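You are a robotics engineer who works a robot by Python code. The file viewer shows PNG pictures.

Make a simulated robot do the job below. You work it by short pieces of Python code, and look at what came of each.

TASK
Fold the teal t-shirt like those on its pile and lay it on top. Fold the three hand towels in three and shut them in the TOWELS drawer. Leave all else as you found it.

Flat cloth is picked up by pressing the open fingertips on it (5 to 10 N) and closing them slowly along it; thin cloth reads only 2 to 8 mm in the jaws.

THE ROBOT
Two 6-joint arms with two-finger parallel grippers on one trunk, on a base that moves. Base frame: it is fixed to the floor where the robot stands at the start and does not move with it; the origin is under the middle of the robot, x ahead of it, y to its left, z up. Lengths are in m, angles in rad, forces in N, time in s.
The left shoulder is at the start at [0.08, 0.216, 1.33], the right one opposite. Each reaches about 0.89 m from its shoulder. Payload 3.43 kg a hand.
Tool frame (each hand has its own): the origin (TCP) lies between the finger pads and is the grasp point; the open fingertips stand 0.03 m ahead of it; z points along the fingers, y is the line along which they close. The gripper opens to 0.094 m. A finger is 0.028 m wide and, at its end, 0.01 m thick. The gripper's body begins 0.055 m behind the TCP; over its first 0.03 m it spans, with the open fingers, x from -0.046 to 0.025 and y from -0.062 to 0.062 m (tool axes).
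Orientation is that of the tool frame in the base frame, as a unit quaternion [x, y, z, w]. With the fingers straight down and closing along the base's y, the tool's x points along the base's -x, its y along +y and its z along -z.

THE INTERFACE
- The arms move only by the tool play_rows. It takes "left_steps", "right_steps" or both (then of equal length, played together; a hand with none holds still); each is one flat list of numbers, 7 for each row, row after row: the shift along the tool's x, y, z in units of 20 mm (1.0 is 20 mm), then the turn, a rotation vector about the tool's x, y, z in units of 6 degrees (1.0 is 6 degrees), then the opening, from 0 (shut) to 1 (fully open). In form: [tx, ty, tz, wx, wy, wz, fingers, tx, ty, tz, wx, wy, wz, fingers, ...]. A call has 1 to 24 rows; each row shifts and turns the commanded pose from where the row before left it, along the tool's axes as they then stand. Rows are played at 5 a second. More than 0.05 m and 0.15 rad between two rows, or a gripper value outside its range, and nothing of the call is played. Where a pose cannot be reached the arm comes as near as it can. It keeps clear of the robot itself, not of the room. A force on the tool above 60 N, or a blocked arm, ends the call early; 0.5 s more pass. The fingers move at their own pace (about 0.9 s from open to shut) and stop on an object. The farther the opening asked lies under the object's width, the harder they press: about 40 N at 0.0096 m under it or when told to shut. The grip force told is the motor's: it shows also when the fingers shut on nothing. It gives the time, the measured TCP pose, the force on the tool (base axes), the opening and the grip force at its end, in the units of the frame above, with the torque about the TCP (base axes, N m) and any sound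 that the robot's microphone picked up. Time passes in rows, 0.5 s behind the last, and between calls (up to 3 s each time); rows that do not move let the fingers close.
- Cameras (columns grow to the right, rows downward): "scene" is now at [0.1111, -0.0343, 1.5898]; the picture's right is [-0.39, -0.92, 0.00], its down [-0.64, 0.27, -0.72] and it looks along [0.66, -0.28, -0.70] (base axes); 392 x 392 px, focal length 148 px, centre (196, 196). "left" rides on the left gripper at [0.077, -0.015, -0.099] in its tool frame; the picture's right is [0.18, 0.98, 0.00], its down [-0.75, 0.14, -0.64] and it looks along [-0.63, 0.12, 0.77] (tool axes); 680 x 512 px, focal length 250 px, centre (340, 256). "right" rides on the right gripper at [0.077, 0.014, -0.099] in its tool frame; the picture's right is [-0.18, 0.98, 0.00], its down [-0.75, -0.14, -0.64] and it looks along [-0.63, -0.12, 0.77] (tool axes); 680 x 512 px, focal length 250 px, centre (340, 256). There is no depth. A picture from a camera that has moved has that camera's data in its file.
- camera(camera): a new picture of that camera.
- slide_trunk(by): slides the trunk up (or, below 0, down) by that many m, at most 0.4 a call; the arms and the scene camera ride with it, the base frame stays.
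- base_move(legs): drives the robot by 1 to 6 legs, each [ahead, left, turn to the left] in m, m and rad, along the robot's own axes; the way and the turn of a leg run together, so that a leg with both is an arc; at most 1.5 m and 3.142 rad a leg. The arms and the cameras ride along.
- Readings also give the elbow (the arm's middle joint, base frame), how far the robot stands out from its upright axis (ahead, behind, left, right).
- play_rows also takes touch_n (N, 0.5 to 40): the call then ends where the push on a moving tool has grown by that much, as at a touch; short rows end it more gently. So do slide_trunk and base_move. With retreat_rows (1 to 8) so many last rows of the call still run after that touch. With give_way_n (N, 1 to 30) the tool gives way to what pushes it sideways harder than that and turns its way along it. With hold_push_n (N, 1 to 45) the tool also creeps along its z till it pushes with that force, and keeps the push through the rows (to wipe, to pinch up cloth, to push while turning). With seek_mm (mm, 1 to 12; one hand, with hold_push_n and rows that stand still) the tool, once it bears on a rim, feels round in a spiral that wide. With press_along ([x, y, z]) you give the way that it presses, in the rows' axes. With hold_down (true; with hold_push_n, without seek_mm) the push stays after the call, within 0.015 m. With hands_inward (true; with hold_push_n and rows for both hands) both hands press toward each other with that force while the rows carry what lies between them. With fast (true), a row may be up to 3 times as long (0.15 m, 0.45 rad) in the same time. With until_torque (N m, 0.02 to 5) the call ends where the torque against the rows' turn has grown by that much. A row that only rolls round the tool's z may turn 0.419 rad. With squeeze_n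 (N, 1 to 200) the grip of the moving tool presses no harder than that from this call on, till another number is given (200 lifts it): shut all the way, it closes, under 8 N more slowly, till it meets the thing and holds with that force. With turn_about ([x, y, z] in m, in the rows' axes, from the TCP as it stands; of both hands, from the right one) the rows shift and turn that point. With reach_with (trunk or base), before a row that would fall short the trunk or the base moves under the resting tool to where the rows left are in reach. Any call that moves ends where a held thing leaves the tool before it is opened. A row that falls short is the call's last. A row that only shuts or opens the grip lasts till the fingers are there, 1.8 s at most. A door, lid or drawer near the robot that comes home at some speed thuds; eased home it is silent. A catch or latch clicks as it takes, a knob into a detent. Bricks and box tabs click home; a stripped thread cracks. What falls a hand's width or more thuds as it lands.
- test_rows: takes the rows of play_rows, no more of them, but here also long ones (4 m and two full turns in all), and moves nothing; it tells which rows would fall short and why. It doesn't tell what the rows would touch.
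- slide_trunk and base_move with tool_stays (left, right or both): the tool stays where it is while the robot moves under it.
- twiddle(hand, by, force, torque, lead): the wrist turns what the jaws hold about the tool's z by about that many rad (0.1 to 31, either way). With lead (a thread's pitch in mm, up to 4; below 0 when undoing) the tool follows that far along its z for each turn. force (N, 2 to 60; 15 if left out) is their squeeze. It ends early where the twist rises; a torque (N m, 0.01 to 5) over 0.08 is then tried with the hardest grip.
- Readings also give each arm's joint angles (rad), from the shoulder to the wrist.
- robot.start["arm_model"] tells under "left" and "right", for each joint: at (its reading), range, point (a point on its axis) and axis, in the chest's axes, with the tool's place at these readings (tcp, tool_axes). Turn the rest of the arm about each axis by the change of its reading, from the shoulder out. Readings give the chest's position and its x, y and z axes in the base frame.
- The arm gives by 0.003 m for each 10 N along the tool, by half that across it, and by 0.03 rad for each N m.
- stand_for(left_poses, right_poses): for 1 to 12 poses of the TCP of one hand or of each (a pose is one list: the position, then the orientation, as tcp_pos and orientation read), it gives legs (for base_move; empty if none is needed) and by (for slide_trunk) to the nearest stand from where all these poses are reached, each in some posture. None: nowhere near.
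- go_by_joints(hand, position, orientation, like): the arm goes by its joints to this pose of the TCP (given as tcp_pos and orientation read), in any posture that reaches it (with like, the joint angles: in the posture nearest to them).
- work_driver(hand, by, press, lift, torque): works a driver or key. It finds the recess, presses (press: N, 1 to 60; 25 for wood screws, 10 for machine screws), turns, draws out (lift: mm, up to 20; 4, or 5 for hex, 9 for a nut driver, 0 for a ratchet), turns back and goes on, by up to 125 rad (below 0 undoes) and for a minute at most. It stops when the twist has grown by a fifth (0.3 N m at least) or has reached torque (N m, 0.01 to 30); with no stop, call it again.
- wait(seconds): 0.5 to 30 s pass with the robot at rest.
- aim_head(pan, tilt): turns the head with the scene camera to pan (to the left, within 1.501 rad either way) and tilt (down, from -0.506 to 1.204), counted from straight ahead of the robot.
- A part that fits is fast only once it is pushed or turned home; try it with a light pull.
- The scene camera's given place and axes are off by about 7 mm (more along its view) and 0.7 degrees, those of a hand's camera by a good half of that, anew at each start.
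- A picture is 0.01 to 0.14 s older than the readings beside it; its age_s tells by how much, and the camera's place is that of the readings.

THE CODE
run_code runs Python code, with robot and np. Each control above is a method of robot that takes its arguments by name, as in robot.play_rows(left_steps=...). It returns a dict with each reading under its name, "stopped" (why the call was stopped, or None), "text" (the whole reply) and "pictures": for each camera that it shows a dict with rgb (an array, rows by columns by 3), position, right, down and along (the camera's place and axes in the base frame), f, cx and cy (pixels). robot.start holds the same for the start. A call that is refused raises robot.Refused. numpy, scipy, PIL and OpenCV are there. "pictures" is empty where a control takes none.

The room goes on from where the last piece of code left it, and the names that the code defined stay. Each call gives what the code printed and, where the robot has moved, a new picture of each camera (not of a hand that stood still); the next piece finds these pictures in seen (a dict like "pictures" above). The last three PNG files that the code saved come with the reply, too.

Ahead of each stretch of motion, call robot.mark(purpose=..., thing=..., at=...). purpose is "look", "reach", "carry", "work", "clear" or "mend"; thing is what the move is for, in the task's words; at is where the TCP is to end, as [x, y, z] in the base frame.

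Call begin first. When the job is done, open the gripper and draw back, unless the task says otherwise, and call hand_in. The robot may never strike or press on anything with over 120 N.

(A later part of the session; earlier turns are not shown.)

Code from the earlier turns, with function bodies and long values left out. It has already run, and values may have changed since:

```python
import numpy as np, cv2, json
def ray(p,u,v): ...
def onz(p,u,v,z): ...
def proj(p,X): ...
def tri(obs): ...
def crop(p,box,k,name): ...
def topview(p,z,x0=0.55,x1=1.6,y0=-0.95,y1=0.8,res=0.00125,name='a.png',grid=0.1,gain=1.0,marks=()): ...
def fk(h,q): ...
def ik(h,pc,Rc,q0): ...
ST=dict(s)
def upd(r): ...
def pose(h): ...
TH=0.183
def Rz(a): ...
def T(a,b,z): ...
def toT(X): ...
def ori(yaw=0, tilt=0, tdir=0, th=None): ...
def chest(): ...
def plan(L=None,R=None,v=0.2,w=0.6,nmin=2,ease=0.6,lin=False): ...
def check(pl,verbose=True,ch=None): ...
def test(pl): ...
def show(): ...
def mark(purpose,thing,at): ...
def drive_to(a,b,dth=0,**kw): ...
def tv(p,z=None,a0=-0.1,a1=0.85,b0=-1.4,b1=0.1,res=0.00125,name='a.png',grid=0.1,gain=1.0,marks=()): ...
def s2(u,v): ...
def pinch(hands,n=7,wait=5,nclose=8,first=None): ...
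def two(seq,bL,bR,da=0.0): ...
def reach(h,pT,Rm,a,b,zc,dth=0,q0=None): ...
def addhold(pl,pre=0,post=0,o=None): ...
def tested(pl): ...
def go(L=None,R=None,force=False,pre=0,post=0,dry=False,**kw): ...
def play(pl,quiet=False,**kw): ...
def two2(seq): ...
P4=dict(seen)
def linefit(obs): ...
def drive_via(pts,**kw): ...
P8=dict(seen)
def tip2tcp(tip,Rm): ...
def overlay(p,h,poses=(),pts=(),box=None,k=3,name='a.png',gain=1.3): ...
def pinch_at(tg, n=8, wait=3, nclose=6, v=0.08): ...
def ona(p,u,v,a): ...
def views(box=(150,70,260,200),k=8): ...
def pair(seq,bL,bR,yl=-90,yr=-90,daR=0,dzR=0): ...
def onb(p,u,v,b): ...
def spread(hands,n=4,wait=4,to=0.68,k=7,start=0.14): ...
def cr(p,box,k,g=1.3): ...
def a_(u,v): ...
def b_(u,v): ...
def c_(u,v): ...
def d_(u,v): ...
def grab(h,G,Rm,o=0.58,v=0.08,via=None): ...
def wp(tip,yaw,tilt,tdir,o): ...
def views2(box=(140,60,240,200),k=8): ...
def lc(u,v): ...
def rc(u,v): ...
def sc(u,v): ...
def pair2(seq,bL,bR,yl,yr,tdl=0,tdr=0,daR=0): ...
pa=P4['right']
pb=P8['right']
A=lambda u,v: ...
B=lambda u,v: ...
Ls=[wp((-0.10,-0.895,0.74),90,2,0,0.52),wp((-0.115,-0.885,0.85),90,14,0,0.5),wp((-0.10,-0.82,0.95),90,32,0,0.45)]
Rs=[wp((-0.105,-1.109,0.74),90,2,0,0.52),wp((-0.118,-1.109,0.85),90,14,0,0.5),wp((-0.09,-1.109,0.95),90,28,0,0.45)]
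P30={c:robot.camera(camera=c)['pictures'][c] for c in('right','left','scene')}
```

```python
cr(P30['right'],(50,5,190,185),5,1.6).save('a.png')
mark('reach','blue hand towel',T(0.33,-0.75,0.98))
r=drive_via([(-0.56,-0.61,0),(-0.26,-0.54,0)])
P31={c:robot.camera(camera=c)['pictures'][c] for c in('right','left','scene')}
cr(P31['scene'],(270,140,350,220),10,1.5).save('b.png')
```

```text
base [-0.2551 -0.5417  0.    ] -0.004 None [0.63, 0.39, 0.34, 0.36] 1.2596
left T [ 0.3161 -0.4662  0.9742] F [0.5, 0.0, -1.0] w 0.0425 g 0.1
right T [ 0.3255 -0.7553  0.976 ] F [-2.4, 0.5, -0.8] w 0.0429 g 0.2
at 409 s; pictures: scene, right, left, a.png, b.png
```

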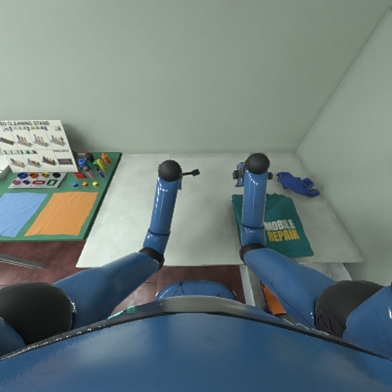

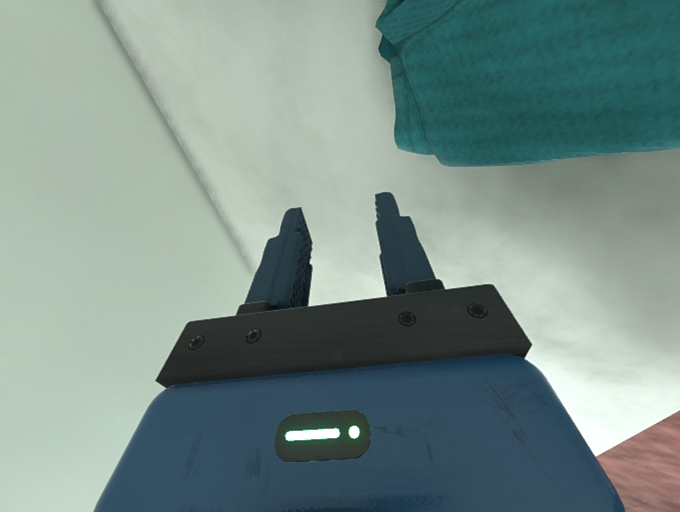

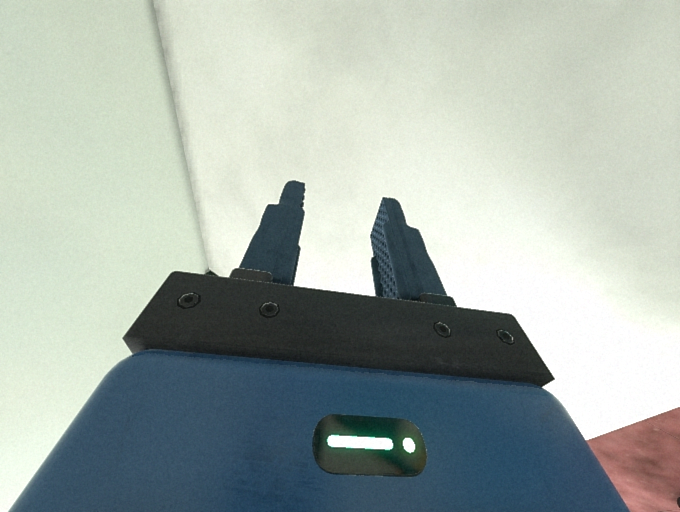

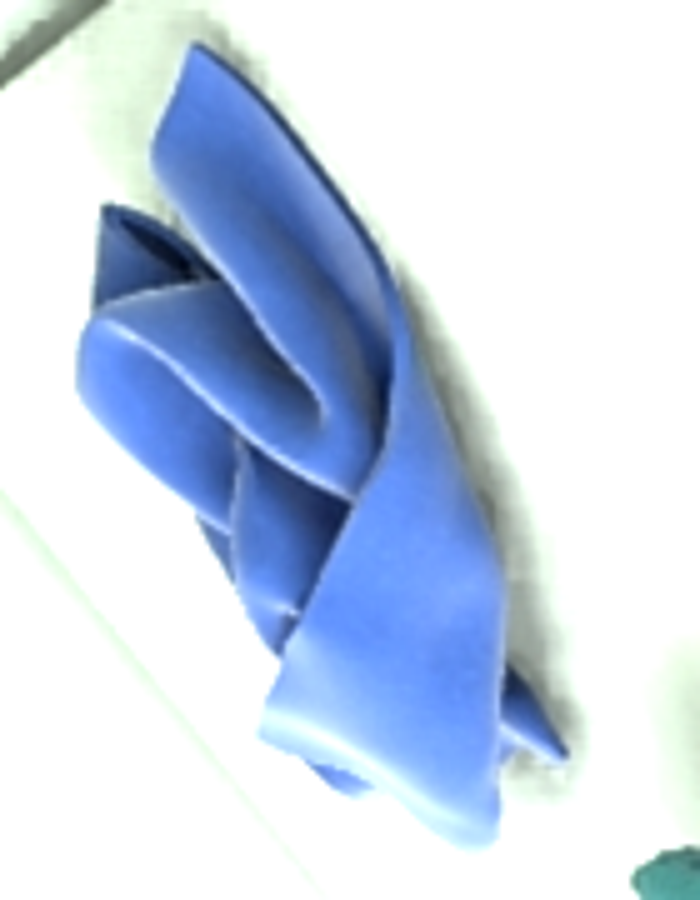

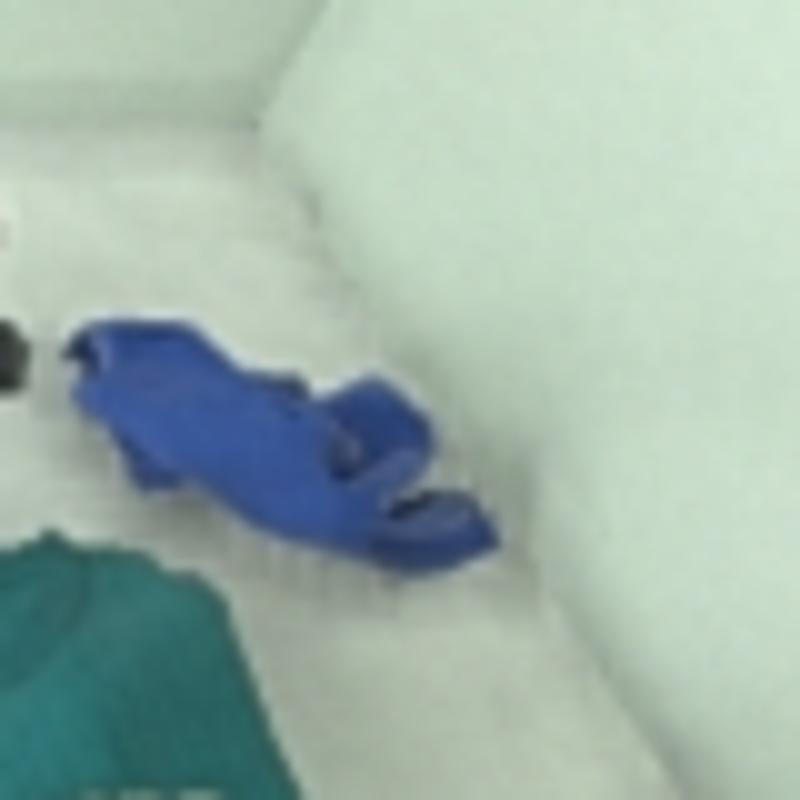

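```python
pc=P30['right'];C=lambda u,v:(pc,50+u/5,5+v/5)
for nm,x in dict(C1=[A(520,350),C(261,733)],C3=[A(242,301),B(552,346),C(568,755)],C2=[A(103,738),B(170,517),C(196,44)],top=[A(445,182),B(716,442),C(488,843)]).items():
    X,e=tri(x);print(nm,toT(X),e)
for t in (25,30,35,40,45):
  for yaw in (-28,152,62):
    Rm=ori(yaw,t,-28);tc=toT(tip2tcp((0.50,-1.135,0.80),Rm))
    q,e=ik('right',Rz(TH).T@(T(*tc)-T(-0.255,-0.5417,1.26)),Rz(TH).T@Rm,np.array([0.5,0.8,0,0.8,0,-1.,-np.radians(yaw+28)*0.9]))
    print(t,yaw,np.round(q,2),round(e,4))
print(ST['trunk travel left (down, up)'])
```

```text
C1 [ 0.4831 -1.1173  0.8487] [array([-0.7, -0.4]), array([-0.8, -0.1])]
C3 [ 0.4115 -1.0875  0.7851] [array([ 2.2, -1.6]), array([-1. , -3.9]), array([-1.7, -1.7])]
C2 [ 0.3708 -1.2876  0.7871] [array([ 1.3, -1. ]), array([-1.3, -2.5]), array([-2.9, -2.8])]
top [ 0.4716 -1.0579  0.8086] [array([-0.1, -1.9]), array([-0.6, -1.3]), array([-2. , -0.8])]
25 -28 [ 0.51  1.1   0.    0.22  0.01 -0.81 -0.03] 0.0282
25 152 [ 0.48  1.12  0.    0.17 -0.11 -0.77 -3.  ] 0.0346
25 62 [ 0.51  1.1   0.    0.22  0.01 -0.81 -1.6 ] 0.0282
30 -28 [ 0.51  1.09  0.    0.22  0.02 -0.74 -0.03] 0.0175
30 152 [ 0.48  1.12  0.    0.14 -0.12 -0.69 -3.  ] 0.0254
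30 62 [ 0.51  1.09  0.    0.22  0.02 -0.74 -1.6 ] 0.0175
35 -28 [ 0.51  1.07  0.    0.22  0.02 -0.66 -0.04] 0.0077
35 152 [ 0.49  1.13  0.    0.09 -0.13 -0.58 -3.  ] 0.0181
35 62 [ 0.51  1.07  0.    0.22  0.02 -0.66 -1.61] 0.0077
40 -28 [ 0.52  0.99  0.    0.34  0.03 -0.63 -0.04] 0.0
40 152 [ 0.49  1.13  0.    0.03 -0.13 -0.46 -3.  ] 0.0133
40 62 [ 0.52  0.99  0.    0.34  0.03 -0.63 -1.61] 0.0
45 -28 [ 0.52  0.87  0.    0.54  0.03 -0.62 -0.05] 0.0
45 152 [ 0.49  0.9   0.    0.47 -0.13 -0.58 -3.  ] 0.016
45 62 [ 0.52  0.87  0.    0.54  0.03 -0.62 -1.62] 0.0
[-0.591, 0.249]
at 409 s; pictures: none, as the robot has not moved
```

```python
Rm=ori(125,35,-28)
mark('reach','blue hand towel',T(0.43,-1.09,0.945))
r=go(R=[(T(0.39,-0.93,0.975),ori(108,32,-14),0.55),(T(0.43,-1.09,0.945),Rm,0.65)],v=0.22)
P32={c:robot.camera(camera=c)['pictures'][c] for c in('right',)}
print(toT(P32['right']['position']))
```

```text
right rows 11 maxerr 0.0000 [] elbow zmin 0.939 maxdq 0.13 qend [ 0.49  0.73  0.    1.27  0.01 -1.39 -2.68]
left T [ 0.3152 -0.4661  0.9745] F [0.5, -1.2, -1.3] w 0.0425 g 0.1
right T [ 0.4296 -1.0901  0.945 ] F [-3.4, 1.7, -2.4] w 0.0618 g 0.1
[ 0.4018 -1.1288  1.0623]
at 412 s; pictures: scene, right
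```

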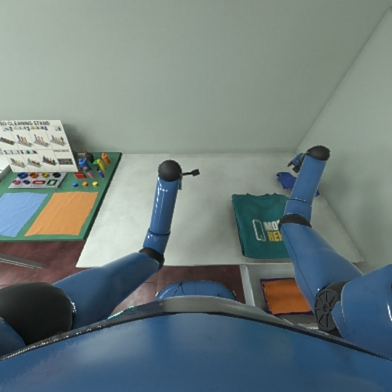

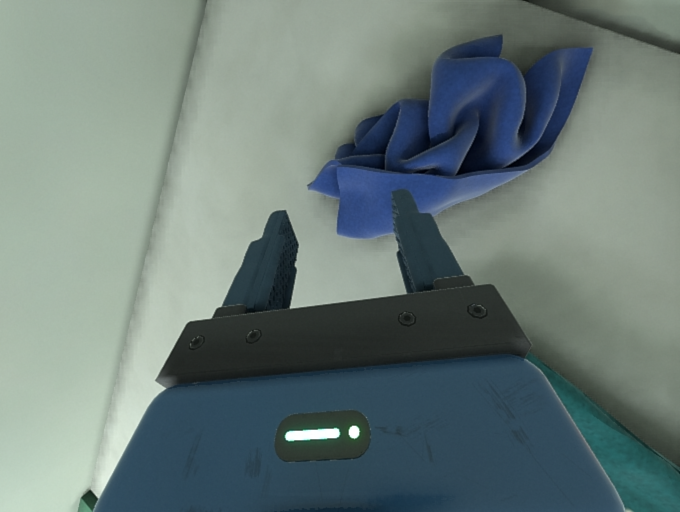

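```python
pd=P32['right']
cr(pd,(290,90,470,250),6,2.0).save('a.png')
D=lambda u,v:(pd,u,v)
for nm,x in dict(C1=[A(520,350),C(261,733),D(336,166)],C1b=[A(520,350),D(336,166)],top=[A(445,182),B(716,442),D(338,233)],C2=[A(103,738),B(170,517),D(592,48)],C4=[B(746,495),D(307,185)]).items():
    X,e=tri(x);print(nm,toT(X),np.round(e,1).tolist())
```

```text
C1 [ 0.4916 -1.118   0.8455] [[1.0, -1.8], [-1.3, -1.0], [1.5, 0.4]]
C1b [ 0.4922 -1.1192  0.8455] [[1.0, -1.1], [1.6, -1.1]]
top [ 0.4716 -1.0583  0.8105] [[1.0, -1.5], [-0.8, -0.0], [0.7, -0.8]]
C2 [ 0.371  -1.289   0.7865] [[1.1, -0.7], [-1.4, -2.3], [2.0, -4.1]]
C4 [ 0.5375 -1.0811  0.7811] [[3.2, 2.3], [4.7, 0.1]]
at 412 s; pictures: a.png
```

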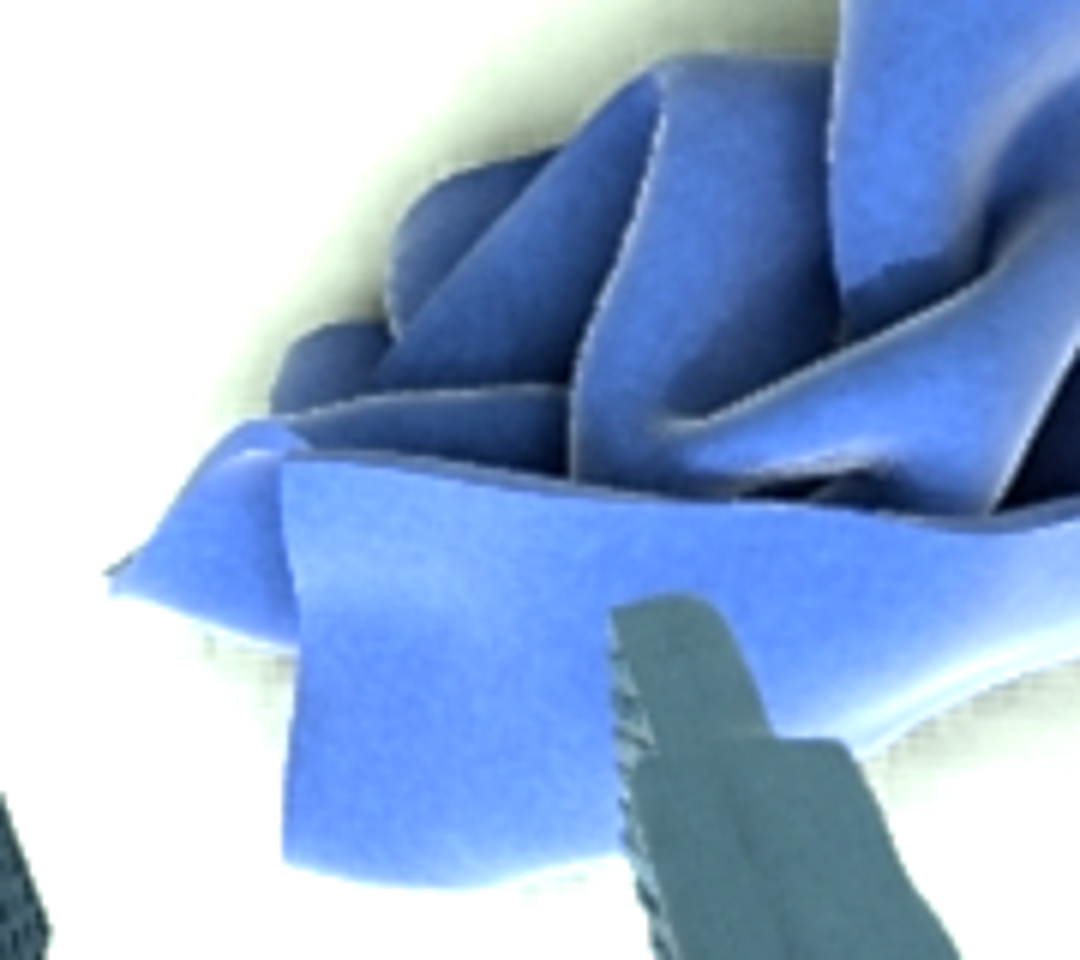

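```python
C1=T(0.492,-1.1185,0.8455)
E1=onz(pd,400,173,0.842);print('short edge pt',toT(E1))
for z in (0.83,0.84,0.85): print(z,toT(onz(pd,400,173,z)),proj(pa,onz(pd,400,173,z))*4-[438*4,46*4],proj(pc,onz(pd,400,173,z))*5-[250,25])
E2=T(0.4716,-1.0583,0.8105)
e1=(E1-C1)/np.linalg.norm(E1-C1);e2=(E2-C1)/np.linalg.norm(E2-C1);print('angle',np.degrees(np.arccos(e1@e2)))
n=np.cross(e1,e2);n/=np.linalg.norm(n);n*=np.sign(n[2]);bis=(e1+e2)/np.linalg.norm(e1+e2)
print('n',n@Rz(TH),'bis',bis@Rz(TH))
X,e=tri([A(522,222),B(703,508),D(332.5,161)]);print('ridge',toT(X),e)
for yaw in (140,):
    Rm=ori(yaw,30,-28);print('tool: bis',bis@Rm,'e1',e1@Rm,'e2',e2@Rm,'n',n@Rm)
    tip=C1+0.014*bis+0.013*Rm[:,2]
    G=tip-0.03*Rm[:,2];print(toT(tip))
    print(go(R=[(G,Rm,0.6)],dry=True))
overlay(pd,'right',[(G,Rm,0.056)],[C1],(290,110,430,250),7,'a.png',2.0)
overlay(pa,'right',[(G,Rm,0.056)],[C1],(490,60,600,170),8,'b.png',1.6)
overlay(pb,'right',[(G,Rm,0.056)],[C1],(220,150,380,290),6,'c.png',1.6)
```

```text
short edge pt [ 0.4409 -1.1383  0.842 ]
0.83 [ 0.4431 -1.1388  0.83  ] [376.9077 423.9313] [311.3435 651.2701]
0.84 [ 0.4413 -1.1384  0.84  ] [397.3844 429.7681] [285.6646 661.6828]
0.85 [ 0.4395 -1.138   0.85  ] [418.7001 435.8441] [259.1978 672.4149]
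angle 90.41311987662694
n [-0.2271  0.4308  0.8734] bis [-0.8598  0.3325 -0.3876]
ridge [ 0.5247 -1.1016  0.7952] [array([-12.5,   9.8]), array([1.1, 6.7]), array([-9.6, 11.9])]
tool: bis [-0.942   0.3127 -0.122 ] e1 [-0.4264  0.8631 -0.2707] e2 [-0.901  -0.4224  0.0989] n [ 0.029  -0.2861 -0.9578]
[ 0.4857 -1.1169  0.8288]
right rows 5 maxerr 0.0000 [] elbow zmin 1.015 maxdq 0.22 qend [ 0.49  0.99  0.    0.52  0.   -0.98 -2.94]
True
at 412 s; pictures: scene, a.png, b.png, c.png
```

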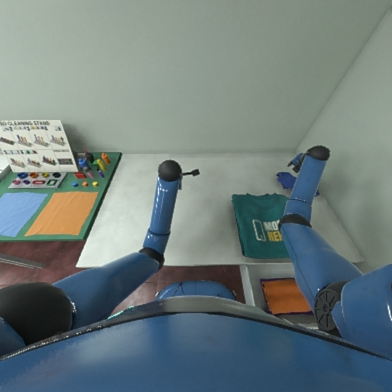

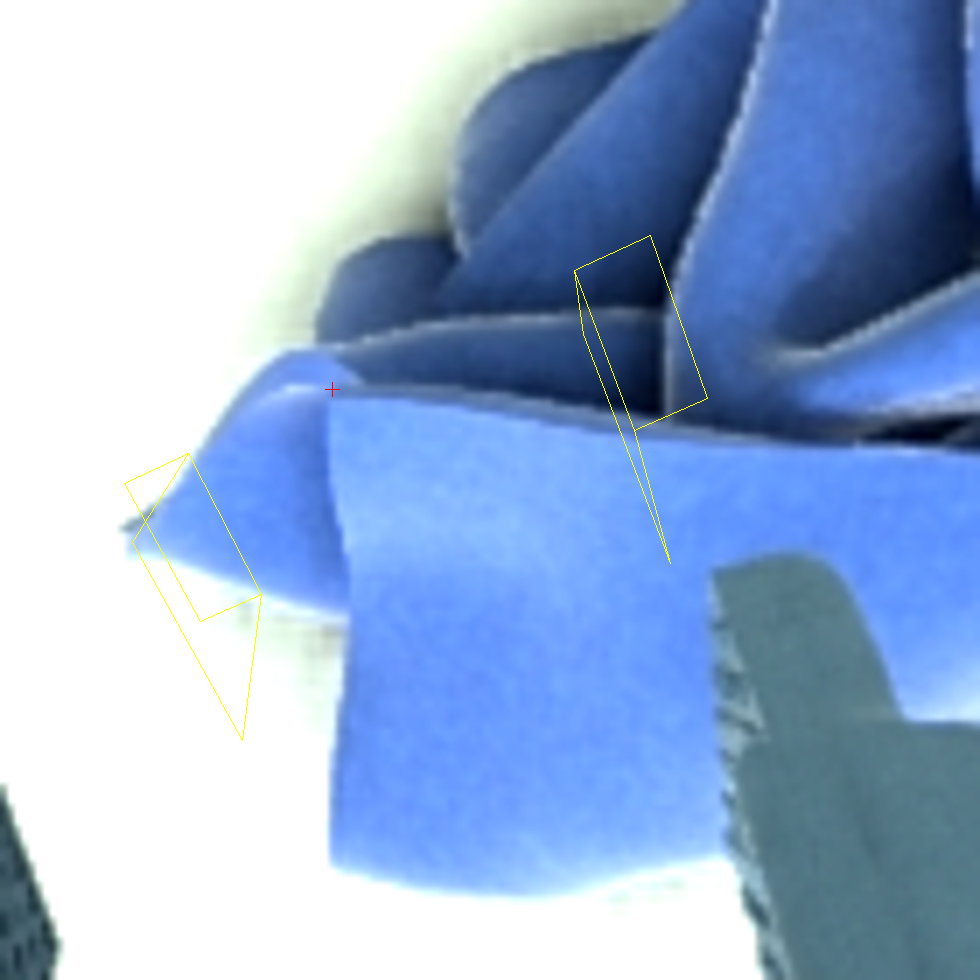

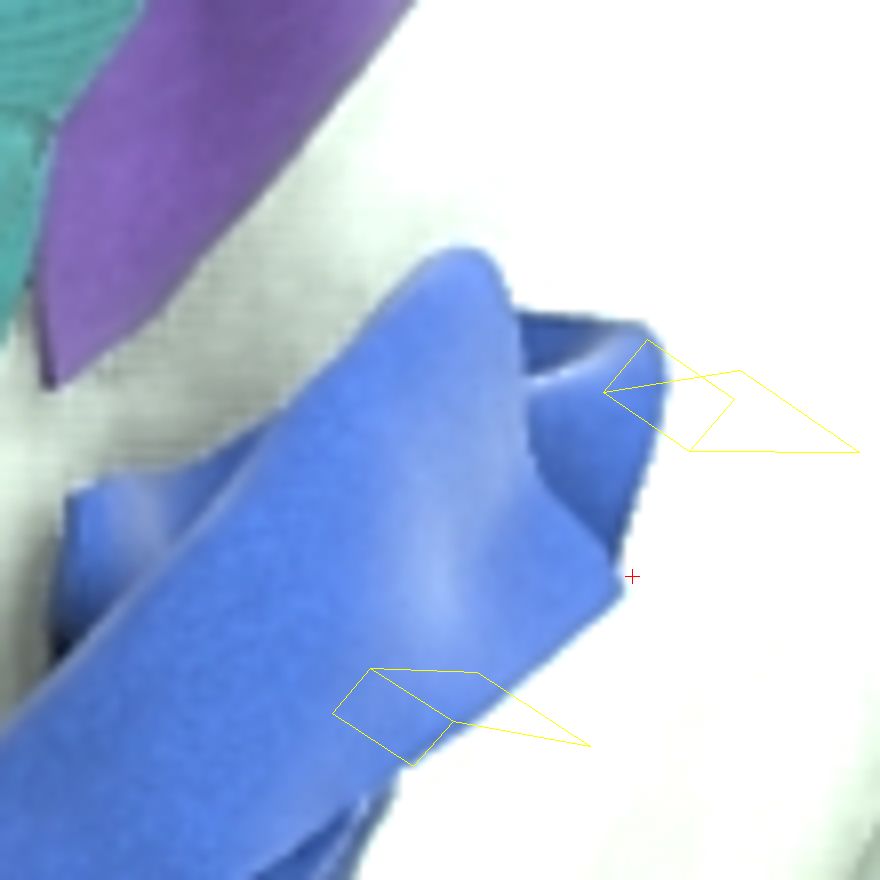

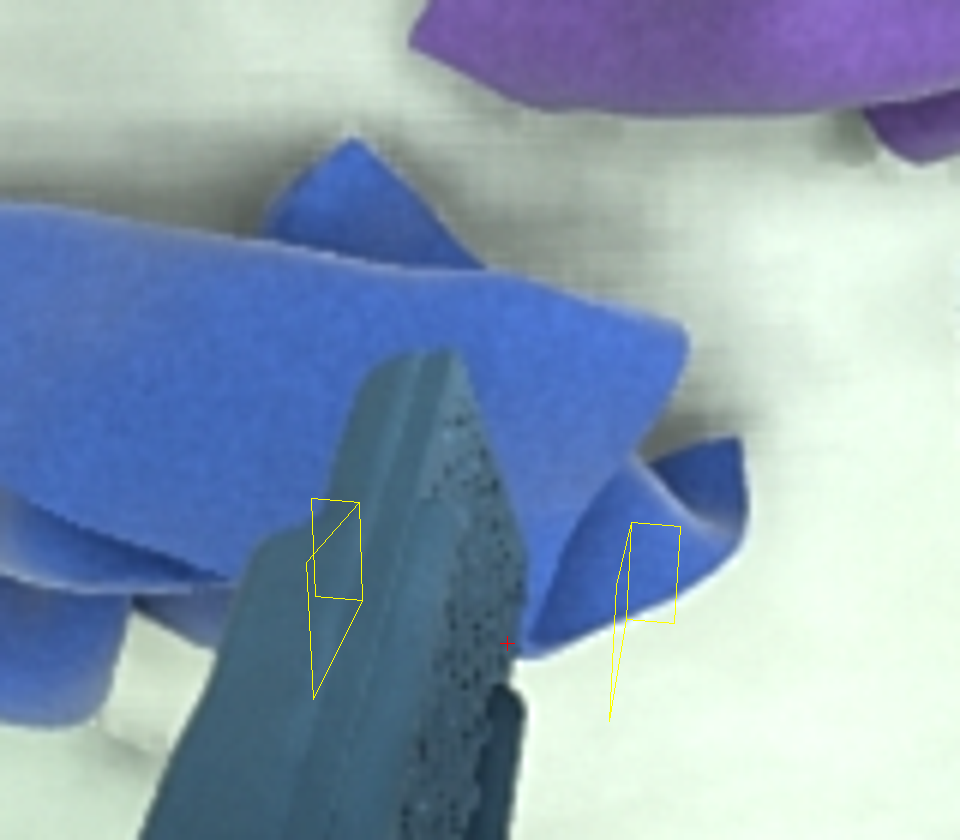

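```python
best=None
for td,tl in ((-28,30),(-40,31),(-52,33),(-15,31)):
    for yaw in (138,142,146,150):
        Rm=ori(yaw,tl,td);tip=C1+0.012*bis+0.011*Rm[:,2];G=tip-0.03*Rm[:,2]
        c,Rc=chest();q,e=ik('right',Rc.T@(G-c),Rc.T@Rm,np.array(ST['right_joint angles']))
        print(td,tl,yaw,np.round(q,2),round(e,4),'bis',np.round(bis@Rm,2),'n',np.round(n@Rm,2))
```

```text
-28 30 138 [ 0.49  0.99  0.    0.52  0.   -0.98 -2.9 ] 0.0 bis [-0.93  0.35 -0.12] n [ 0.02 -0.29 -0.96]
-28 30 142 [ 0.49  0.99  0.    0.52  0.   -0.98 -2.97] 0.0 bis [-0.95  0.28 -0.12] n [ 0.04 -0.28 -0.96]
-28 30 146 [ 0.48  0.99  0.    0.51 -0.02 -0.98 -3.  ] 0.0052 bis [-0.97  0.21 -0.12] n [ 0.06 -0.28 -0.96]
-28 30 150 [ 0.46  1.02  0.    0.45 -0.07 -0.96 -3.  ] 0.0144 bis [-0.98  0.14 -0.12] n [ 0.08 -0.28 -0.96]
-40 31 138 [ 0.45  0.99  0.    0.51 -0.15 -0.98 -2.81] 0.0 bis [-0.94  0.33 -0.12] n [ 0.06 -0.19 -0.98]
-40 31 142 [ 0.45  0.99  0.    0.51 -0.15 -0.98 -2.88] 0.0 bis [-0.96  0.26 -0.12] n [ 0.07 -0.18 -0.98]
-40 31 146 [ 0.45  0.99  0.    0.51 -0.15 -0.98 -2.95] 0.0 bis [-0.97  0.2  -0.12] n [ 0.08 -0.18 -0.98]
-40 31 150 [ 0.44  1.    0.    0.49 -0.16 -0.97 -3.  ] 0.0025 bis [-0.98  0.13 -0.12] n [ 0.09 -0.17 -0.98]
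-52 33 138 [ 0.41  1.03  0.    0.42 -0.32 -0.95 -2.7 ] 0.0 bis [-0.94  0.31 -0.11] n [ 0.09 -0.07 -0.99]
-52 33 142 [ 0.41  1.03  0.    0.42 -0.32 -0.95 -2.77] 0.0 bis [-0.96  0.25 -0.11] n [ 0.09 -0.07 -0.99]
-52 33 146 [ 0.41  1.03  0.    0.42 -0.32 -0.95 -2.84] 0.0 bis [-0.98  0.18 -0.11] n [ 0.1  -0.06 -0.99]
-52 33 150 [ 0.41  1.03  0.    0.42 -0.32 -0.95 -2.91] 0.0 bis [-0.99  0.11 -0.11] n [ 0.1  -0.05 -0.99]
-15 31 138 [ 0.53  1.    0.    0.5   0.17 -0.98 -3.  ] 0.0 bis [-0.92  0.36 -0.14] n [-0.01 -0.39 -0.92]
-15 31 142 [ 0.51  0.97  0.    0.55  0.12 -1.   -3.  ] 0.0085 bis [-0.95  0.29 -0.14] n [ 0.01 -0.39 -0.92]
-15 31 146 [ 0.5   0.96  0.    0.57  0.08 -1.   -3.  ] 0.0177 bis [-0.96  0.23 -0.14] n [ 0.04 -0.39 -0.92]
-15 31 150 [ 0.49  0.97  0.    0.56  0.03 -0.99 -3.  ] 0.0271 bis [-0.98  0.16 -0.14] n [ 0.07 -0.39 -0.92]
at 412 s; pictures: none, as the robot has not moved
```

```python
Rm=ori(151,34,-50);tip=C1+0.012*bis+0.011*Rm[:,2];G=tip-0.03*Rm[:,2]
mark('reach','blue hand towel corner',G)
r=go(R=[(G-0.04*Rm[:,2],Rm,0.64),(G,Rm,0.64)],v=0.1)
P33=robot.camera(camera='right')['pictures']['right']
overlay(P33,'right',[(pose('right')[0],pose('right')[1],0.06)],[C1],(250,110,430,290),5.5,'a.png',2.0)
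```

```text
right rows 9 maxerr 0.0003 [] elbow zmin 1.015 maxdq 0.13 qend [ 0.41  0.98  0.    0.51 -0.3  -0.97 -2.95]
left T [ 0.3153 -0.4661  0.9745] F [0.5, -1.2, -1.3] w 0.0425 g 0.1
right T [ 0.475  -1.1061  0.8569] F [-2.3, 0.6, -1.2] w 0.0618 g 0.0
at 414 s; pictures: scene, right, a.png
```

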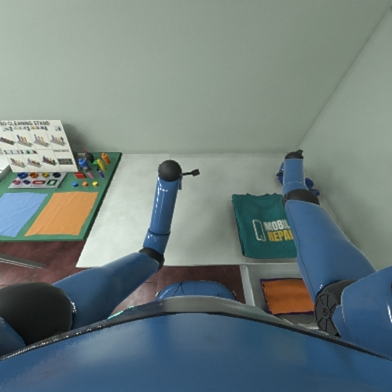

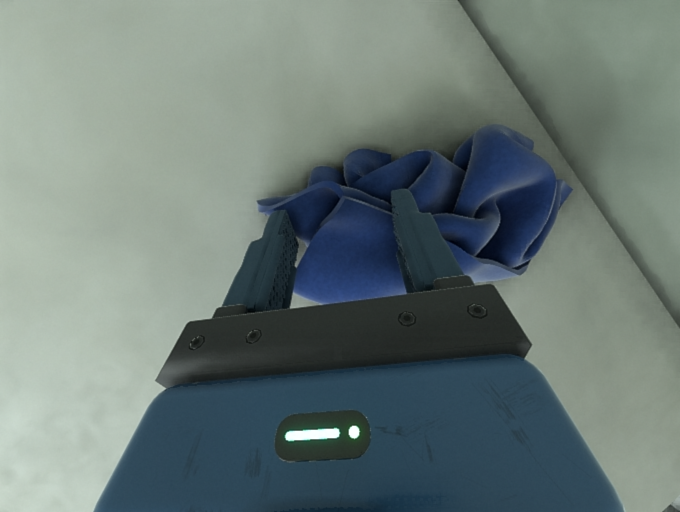

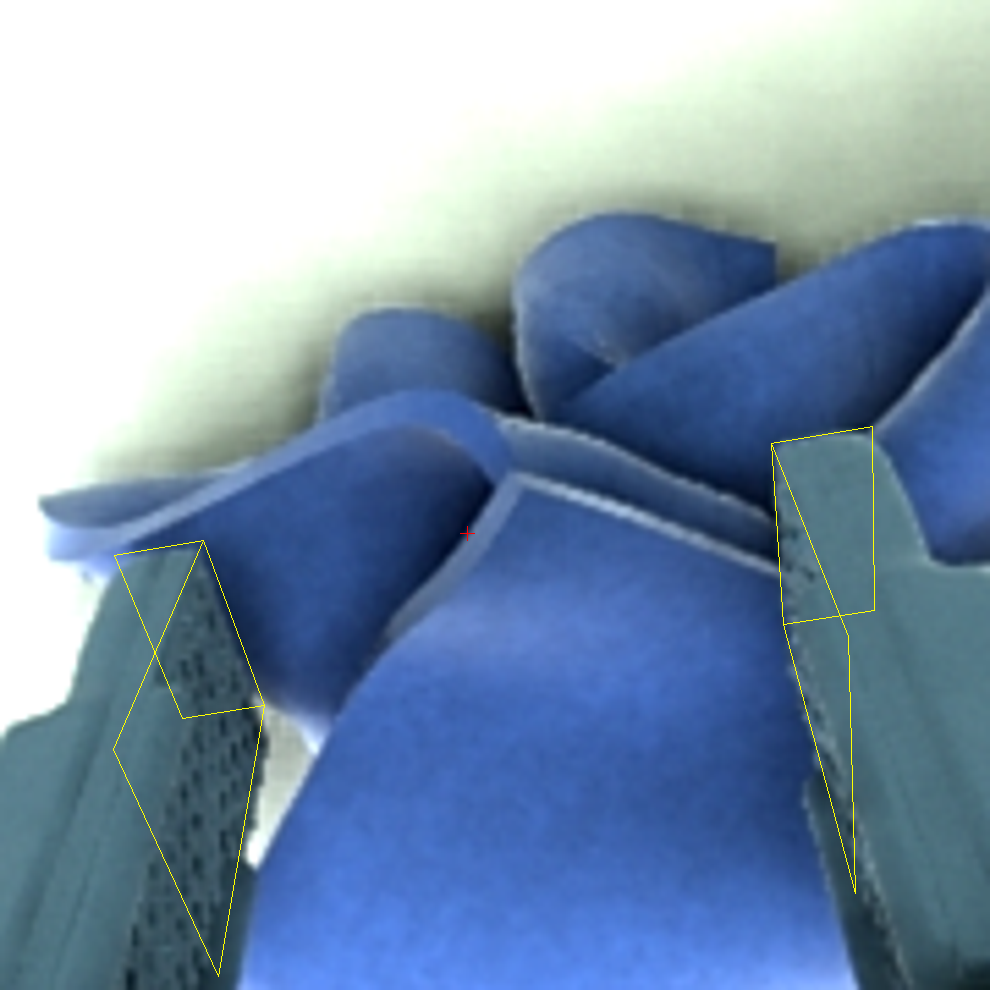

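```python
p0,R0_=pose('right')
r=go(R=[(p0+0.003*Rm[:,1]+0.002*Rm[:,0]+0.002*Rm[:,2],Rm,0.92)],v=0.05,ease=0.2,post=2)
P34=robot.camera(camera='right')['pictures']['right']
overlay(P34,'right',[(pose('right')[0],pose('right')[1],0.086)],[C1],(240,110,440,290),5,'a.png',2.0)
```

```text
right rows 2 maxerr 0.0000 [] elbow zmin 1.090 maxdq 0.02 qend [ 0.42  1.01  0.    0.46 -0.3  -0.94 -2.94]
left T [ 0.3152 -0.4661  0.9745] F [0.6, -1.1, -1.2] w 0.0425 g 0.0
right T [ 0.4753 -1.1098  0.8571] F [-2.2, 1.3, -2.1] w 0.0869 g 0.1
at 415 s; pictures: scene, right, a.png
```

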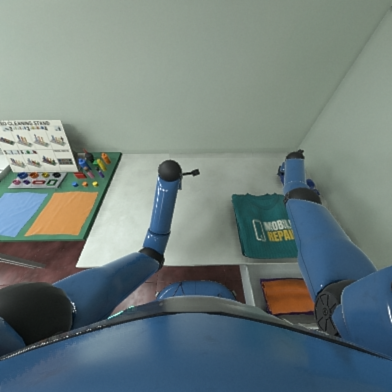

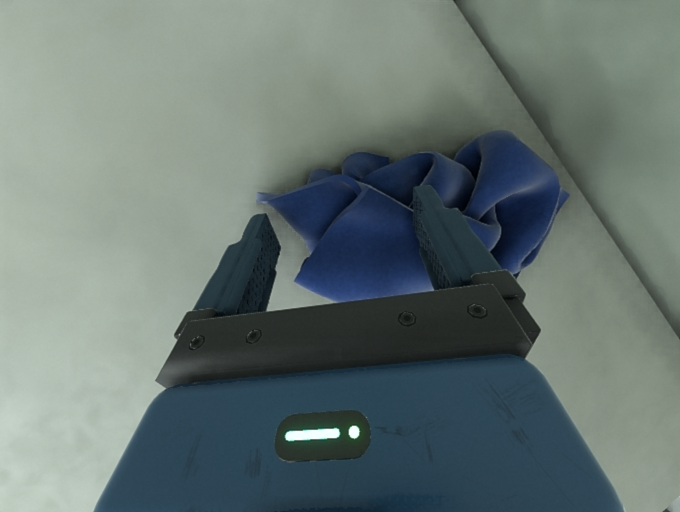

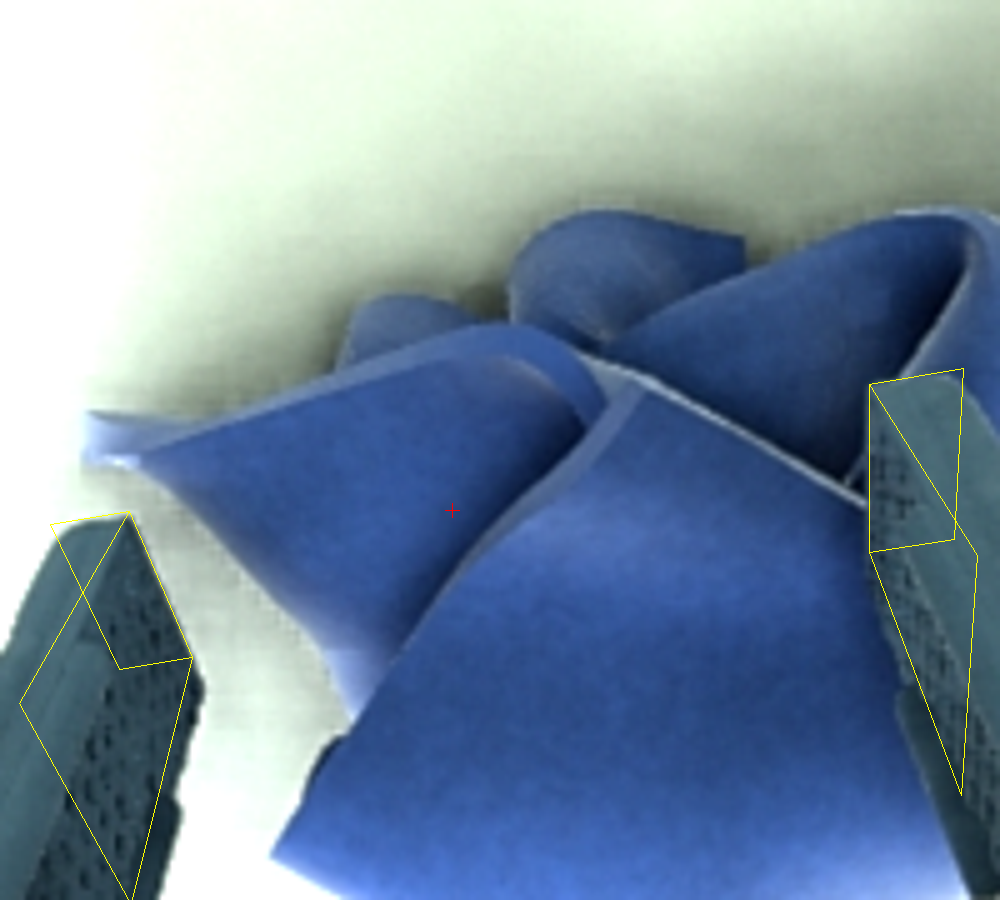

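```python
p1,R1=pose('right')
E=lambda u,v:(P33,250+u/5.5,110+v/5.5);F=lambda u,v:(P34,240+u/5,110+v/5)
for nm,x in dict(apex=[D(290+255/6,90+425/6),E(420,400)],tipfold=[D(307,185),E(45,520)],b1=[D(290+320/6,90+325/6),E(400,308)],b2=[D(290+430/6,90+190/6),E(560,235)],C1=[D(336,166),E(515,475)]).items():
    X,e=tri(x);print(nm,toT(X),'tool',np.round((X-p1)@R1,3),np.round(e,1).tolist())
def ray_tool(pic,u,v,z):
    d=np.array(pic['along'])+(u-pic['cx'])/pic['f']*np.array(pic['right'])+(v-pic['cy'])/pic['f']*np.array(pic['down'])
    o=(np.array(pic['position'])-p1)@R1;d=d@R1;return np.round(o+d*(z-o[2])/d[2],3)
for nm,uv in dict(corner=(640,385),long1=(480,545),long2=(360,720),short=(865,505),apex=(510,335),foldend=(275,855)).items():
    print(nm,[ray_tool(*F(*uv),z).tolist() for z in(0.02,0.03,0.04)])
print('table depth along tool z',(p1[2]-0.781)/-R1[2,2], 'finger tip heights',[(p1+R1@[x,y,0.03])[2].round(3) for y in(-0.043,0.043) for x in(-0.011,0.011)])
```

```text
apex [ 0.5039 -1.1222  0.8366] tool [ 0.016 -0.009  0.033] [[-0.2, -3.6], [-1.7, 5.2]]
tipfold [ 0.5252 -1.0854  0.8172] tool [ 0.009 -0.054  0.041] [[0.1, -0.7], [-0.6, 1.0]]
b1 [ 0.5209 -1.1384  0.788 ] tool [ 0.01  -0.014  0.086] [[-0.0, -0.1], [-0.0, 0.1]]
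b2 [ 0.5158 -1.1659  0.7795] tool [0.011 0.01  0.103] [[0.1, 1.7], [0.7, -2.2]]
C1 [ 0.4913 -1.1211  0.8542] tool [0.015 0.    0.013] [[-0.2, -4.5], [-2.4, 6.7]]
corner [[0.02, 0.018, 0.02], [0.016, 0.018, 0.03], [0.011, 0.018, 0.04]]
long1 [[0.005, -0.002, 0.02], [-0.001, -0.003, 0.03], [-0.007, -0.005, 0.04]]
long2 [[-0.017, -0.021, 0.02], [-0.025, -0.024, 0.03], [-0.033, -0.027, 0.04]]
short [[0.002, 0.04, 0.02], [-0.004, 0.042, 0.03], [-0.011, 0.045, 0.04]]
apex [[0.028, 0.006, 0.02], [0.024, 0.005, 0.03], [0.02, 0.004, 0.04]]
foldend [[-0.038, -0.039, 0.02], [-0.048, -0.043, 0.03], [-0.058, -0.048, 0.04]]
table depth along tool z 0.09178363383653135 finger tip heights [np.float64(0.818), np.float64(0.829), np.float64(0.835), np.float64(0.847)]
at 415 s; pictures: none, as the robot has not moved
```

```python
mark('reach','blue hand towel corner',p1+0.003*R1[:,2])
os=list(np.linspace(0.92,0,9)[1:])+[0,0]
rows=np.array([[0,0,0.075 if i<2 else 0,0,0,0,o] for i,o in enumerate(os)],float)
r=play({'right':dict(rows=rows)})
P35=robot.camera(camera='right')['pictures']['right']
cr(P35,(240,110,440,290),5,2.0).save('a.png')
```

```text
left T [ 0.3151 -0.4662  0.9746] F [0.7, -1.2, -1.4] w 0.0425 g 0.1
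right T [ 0.4766 -1.1112  0.8541] F [-3.3, -0.8, -1.5] w 0.0033 g 13.4
at 428 s; pictures: scene, right, a.png
```

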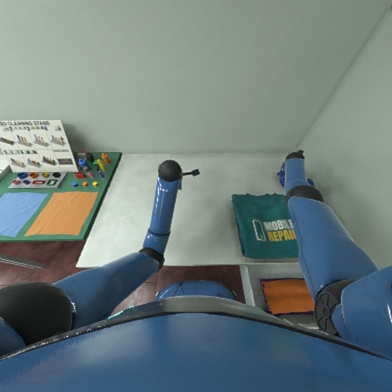

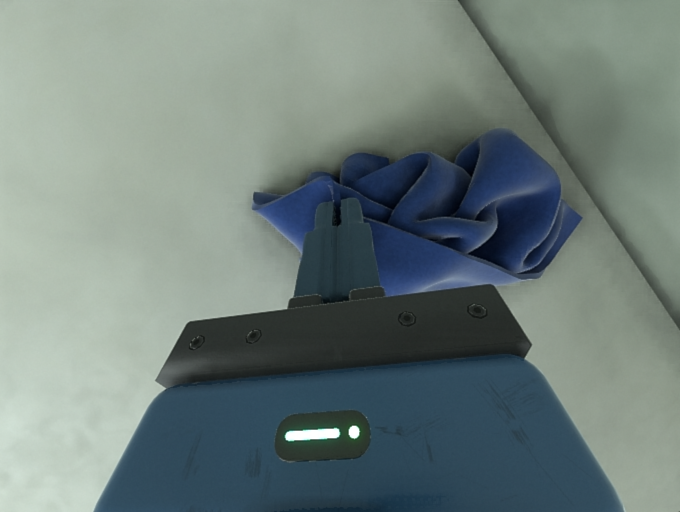

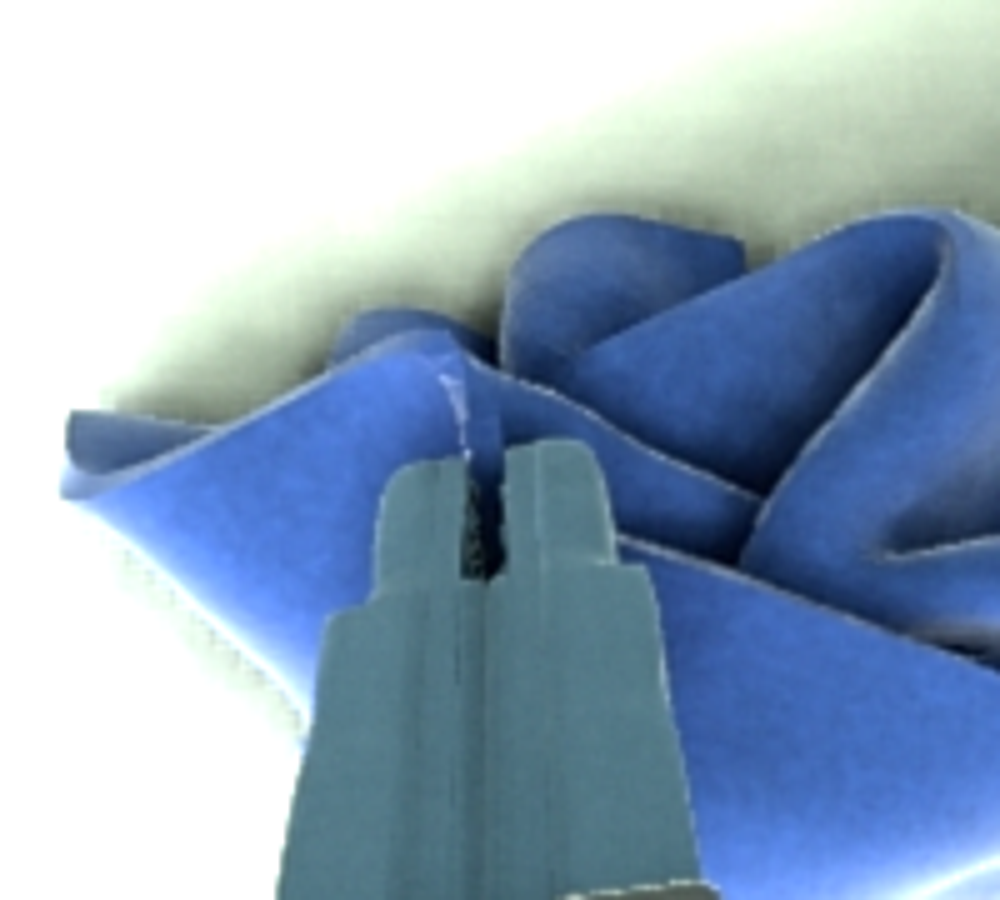

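```python
mark('carry','blue hand towel',T(0.46,-1.07,1.06))
r=go(R=[(T(0.475,-1.105,0.92),ori(145,38,-44),0),(T(0.465,-1.07,1.06),ori(135,52,-30),0)],v=0.18)
P36={c:robot.camera(camera=c)['pictures'][c] for c in('right','scene')}
cr(P36['right'],(220,90,480,310),4,1.8).save('a.png')
```

```text
right rows 8 maxerr 0.0000 [] elbow zmin 1.024 maxdq 0.19 qend [ 0.42  0.77  0.    1.45 -0.08 -1.31 -2.8 ]
left T [ 0.3153 -0.4662  0.9745] F [0.7, -1.3, -1.3] w 0.0425 g 0.0
right T [ 0.4647 -1.0692  1.0597] F [-4.7, 0.7, -2.4] w 0.0033 g 13.6
at 431 s; pictures: scene, right, a.png
```

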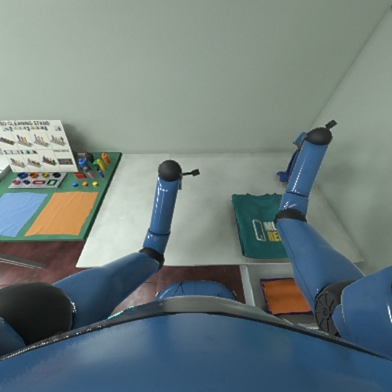

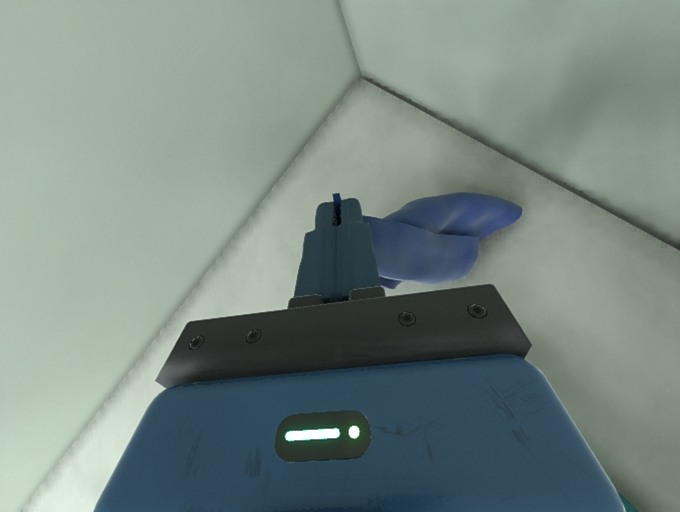

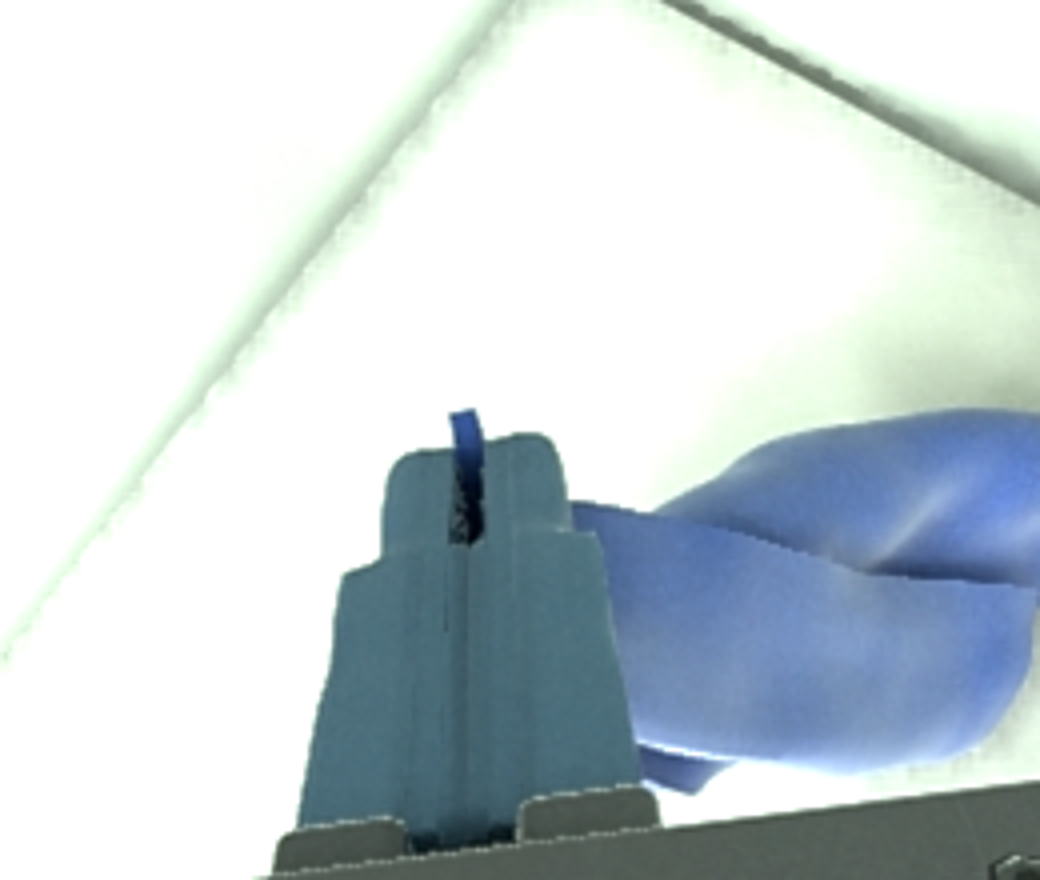

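```python
Rw=[(T(0.465,-1.03,1.22),ori(88,56,-24),0),(T(0.46,-0.92,1.33),ori(30,62,-10),0),(T(0.44,-0.77,1.35),ori(-20,64,8),0),(T(0.41,-0.63,1.35),ori(-62,65,28),0)]
Lw=[(T(0.305,-0.45,0.99),ori(56,42,-8),0.5),(T(0.295,-0.43,1.005),ori(20,52,-20),0.55),(T(0.285,-0.41,1.02),ori(-15,62,-34),0.6),(T(0.28,-0.40,1.04),ori(-48,72,-48),0.65)]
ok=go(L=Lw,R=Rw,v=0.2,w=0.7,dry=True);print(ok)
if ok:
    mark('carry','blue hand towel',Rw[-1][0])
    r=go(L=Lw,R=Rw,v=0.2,w=0.7)
```

```text
left rows 32 maxerr 0.0000 [] elbow zmin 0.903 maxdq 0.09 qend [ 0.23  0.13  0.    2.23  0.99 -1.46 -0.67]
right rows 32 maxerr 0.0000 [] elbow zmin 1.025 maxdq 0.15 qend [-0.11  1.1   0.    1.88  0.37 -1.86  1.51]
True
left rows 32 maxerr 0.0000 [] elbow zmin 0.903 maxdq 0.09 qend [ 0.23  0.13  0.    2.23  0.99 -1.46 -0.67]
right rows 32 maxerr 0.0000 [] elbow zmin 1.025 maxdq 0.15 qend [-0.11  1.1   0.    1.88  0.37 -1.86  1.51]
left T [ 0.2802 -0.3996  1.0398] F [0.0, -0.2, -0.3] w 0.0605 g 0.1
right T [ 0.4087 -0.6306  1.3506] F [-3.2, 0.3, -1.9] w 0.0033 g 13.9
at 438 s; pictures: scene, right, left
```

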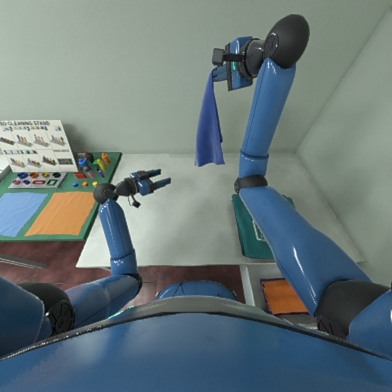

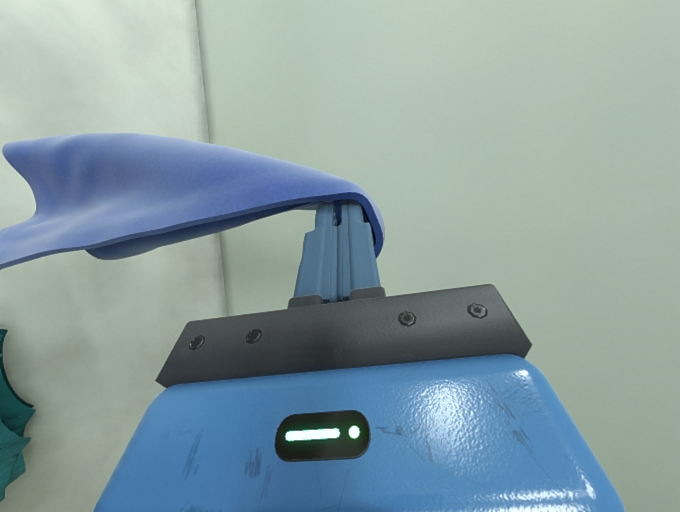

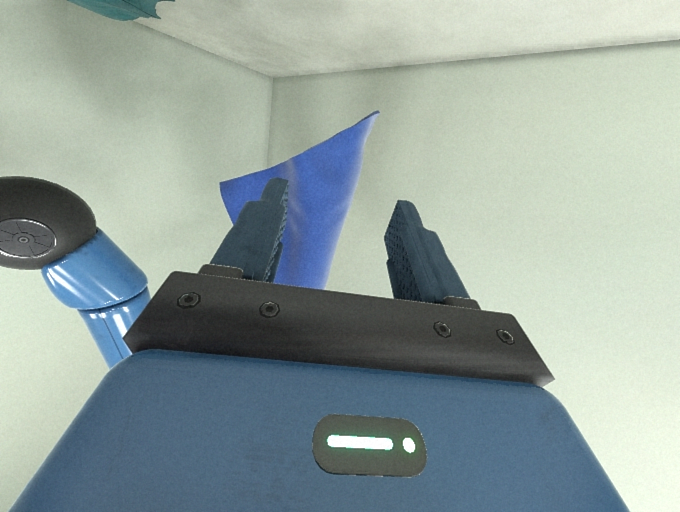

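```python
P37={c:robot.camera(camera=c)['pictures'][c] for c in('right','scene','left')}
cr(P37['scene'],(180,35,270,175),7,1.4).save('a.png')
cr(P37['right'],(0,110,420,300),3,1.3).save('b.png')
cr(P37['left'],(200,90,420,300),4,1.4).save('c.png')
```

```text
at 442 s; pictures: a.png, b.png, c.png
```

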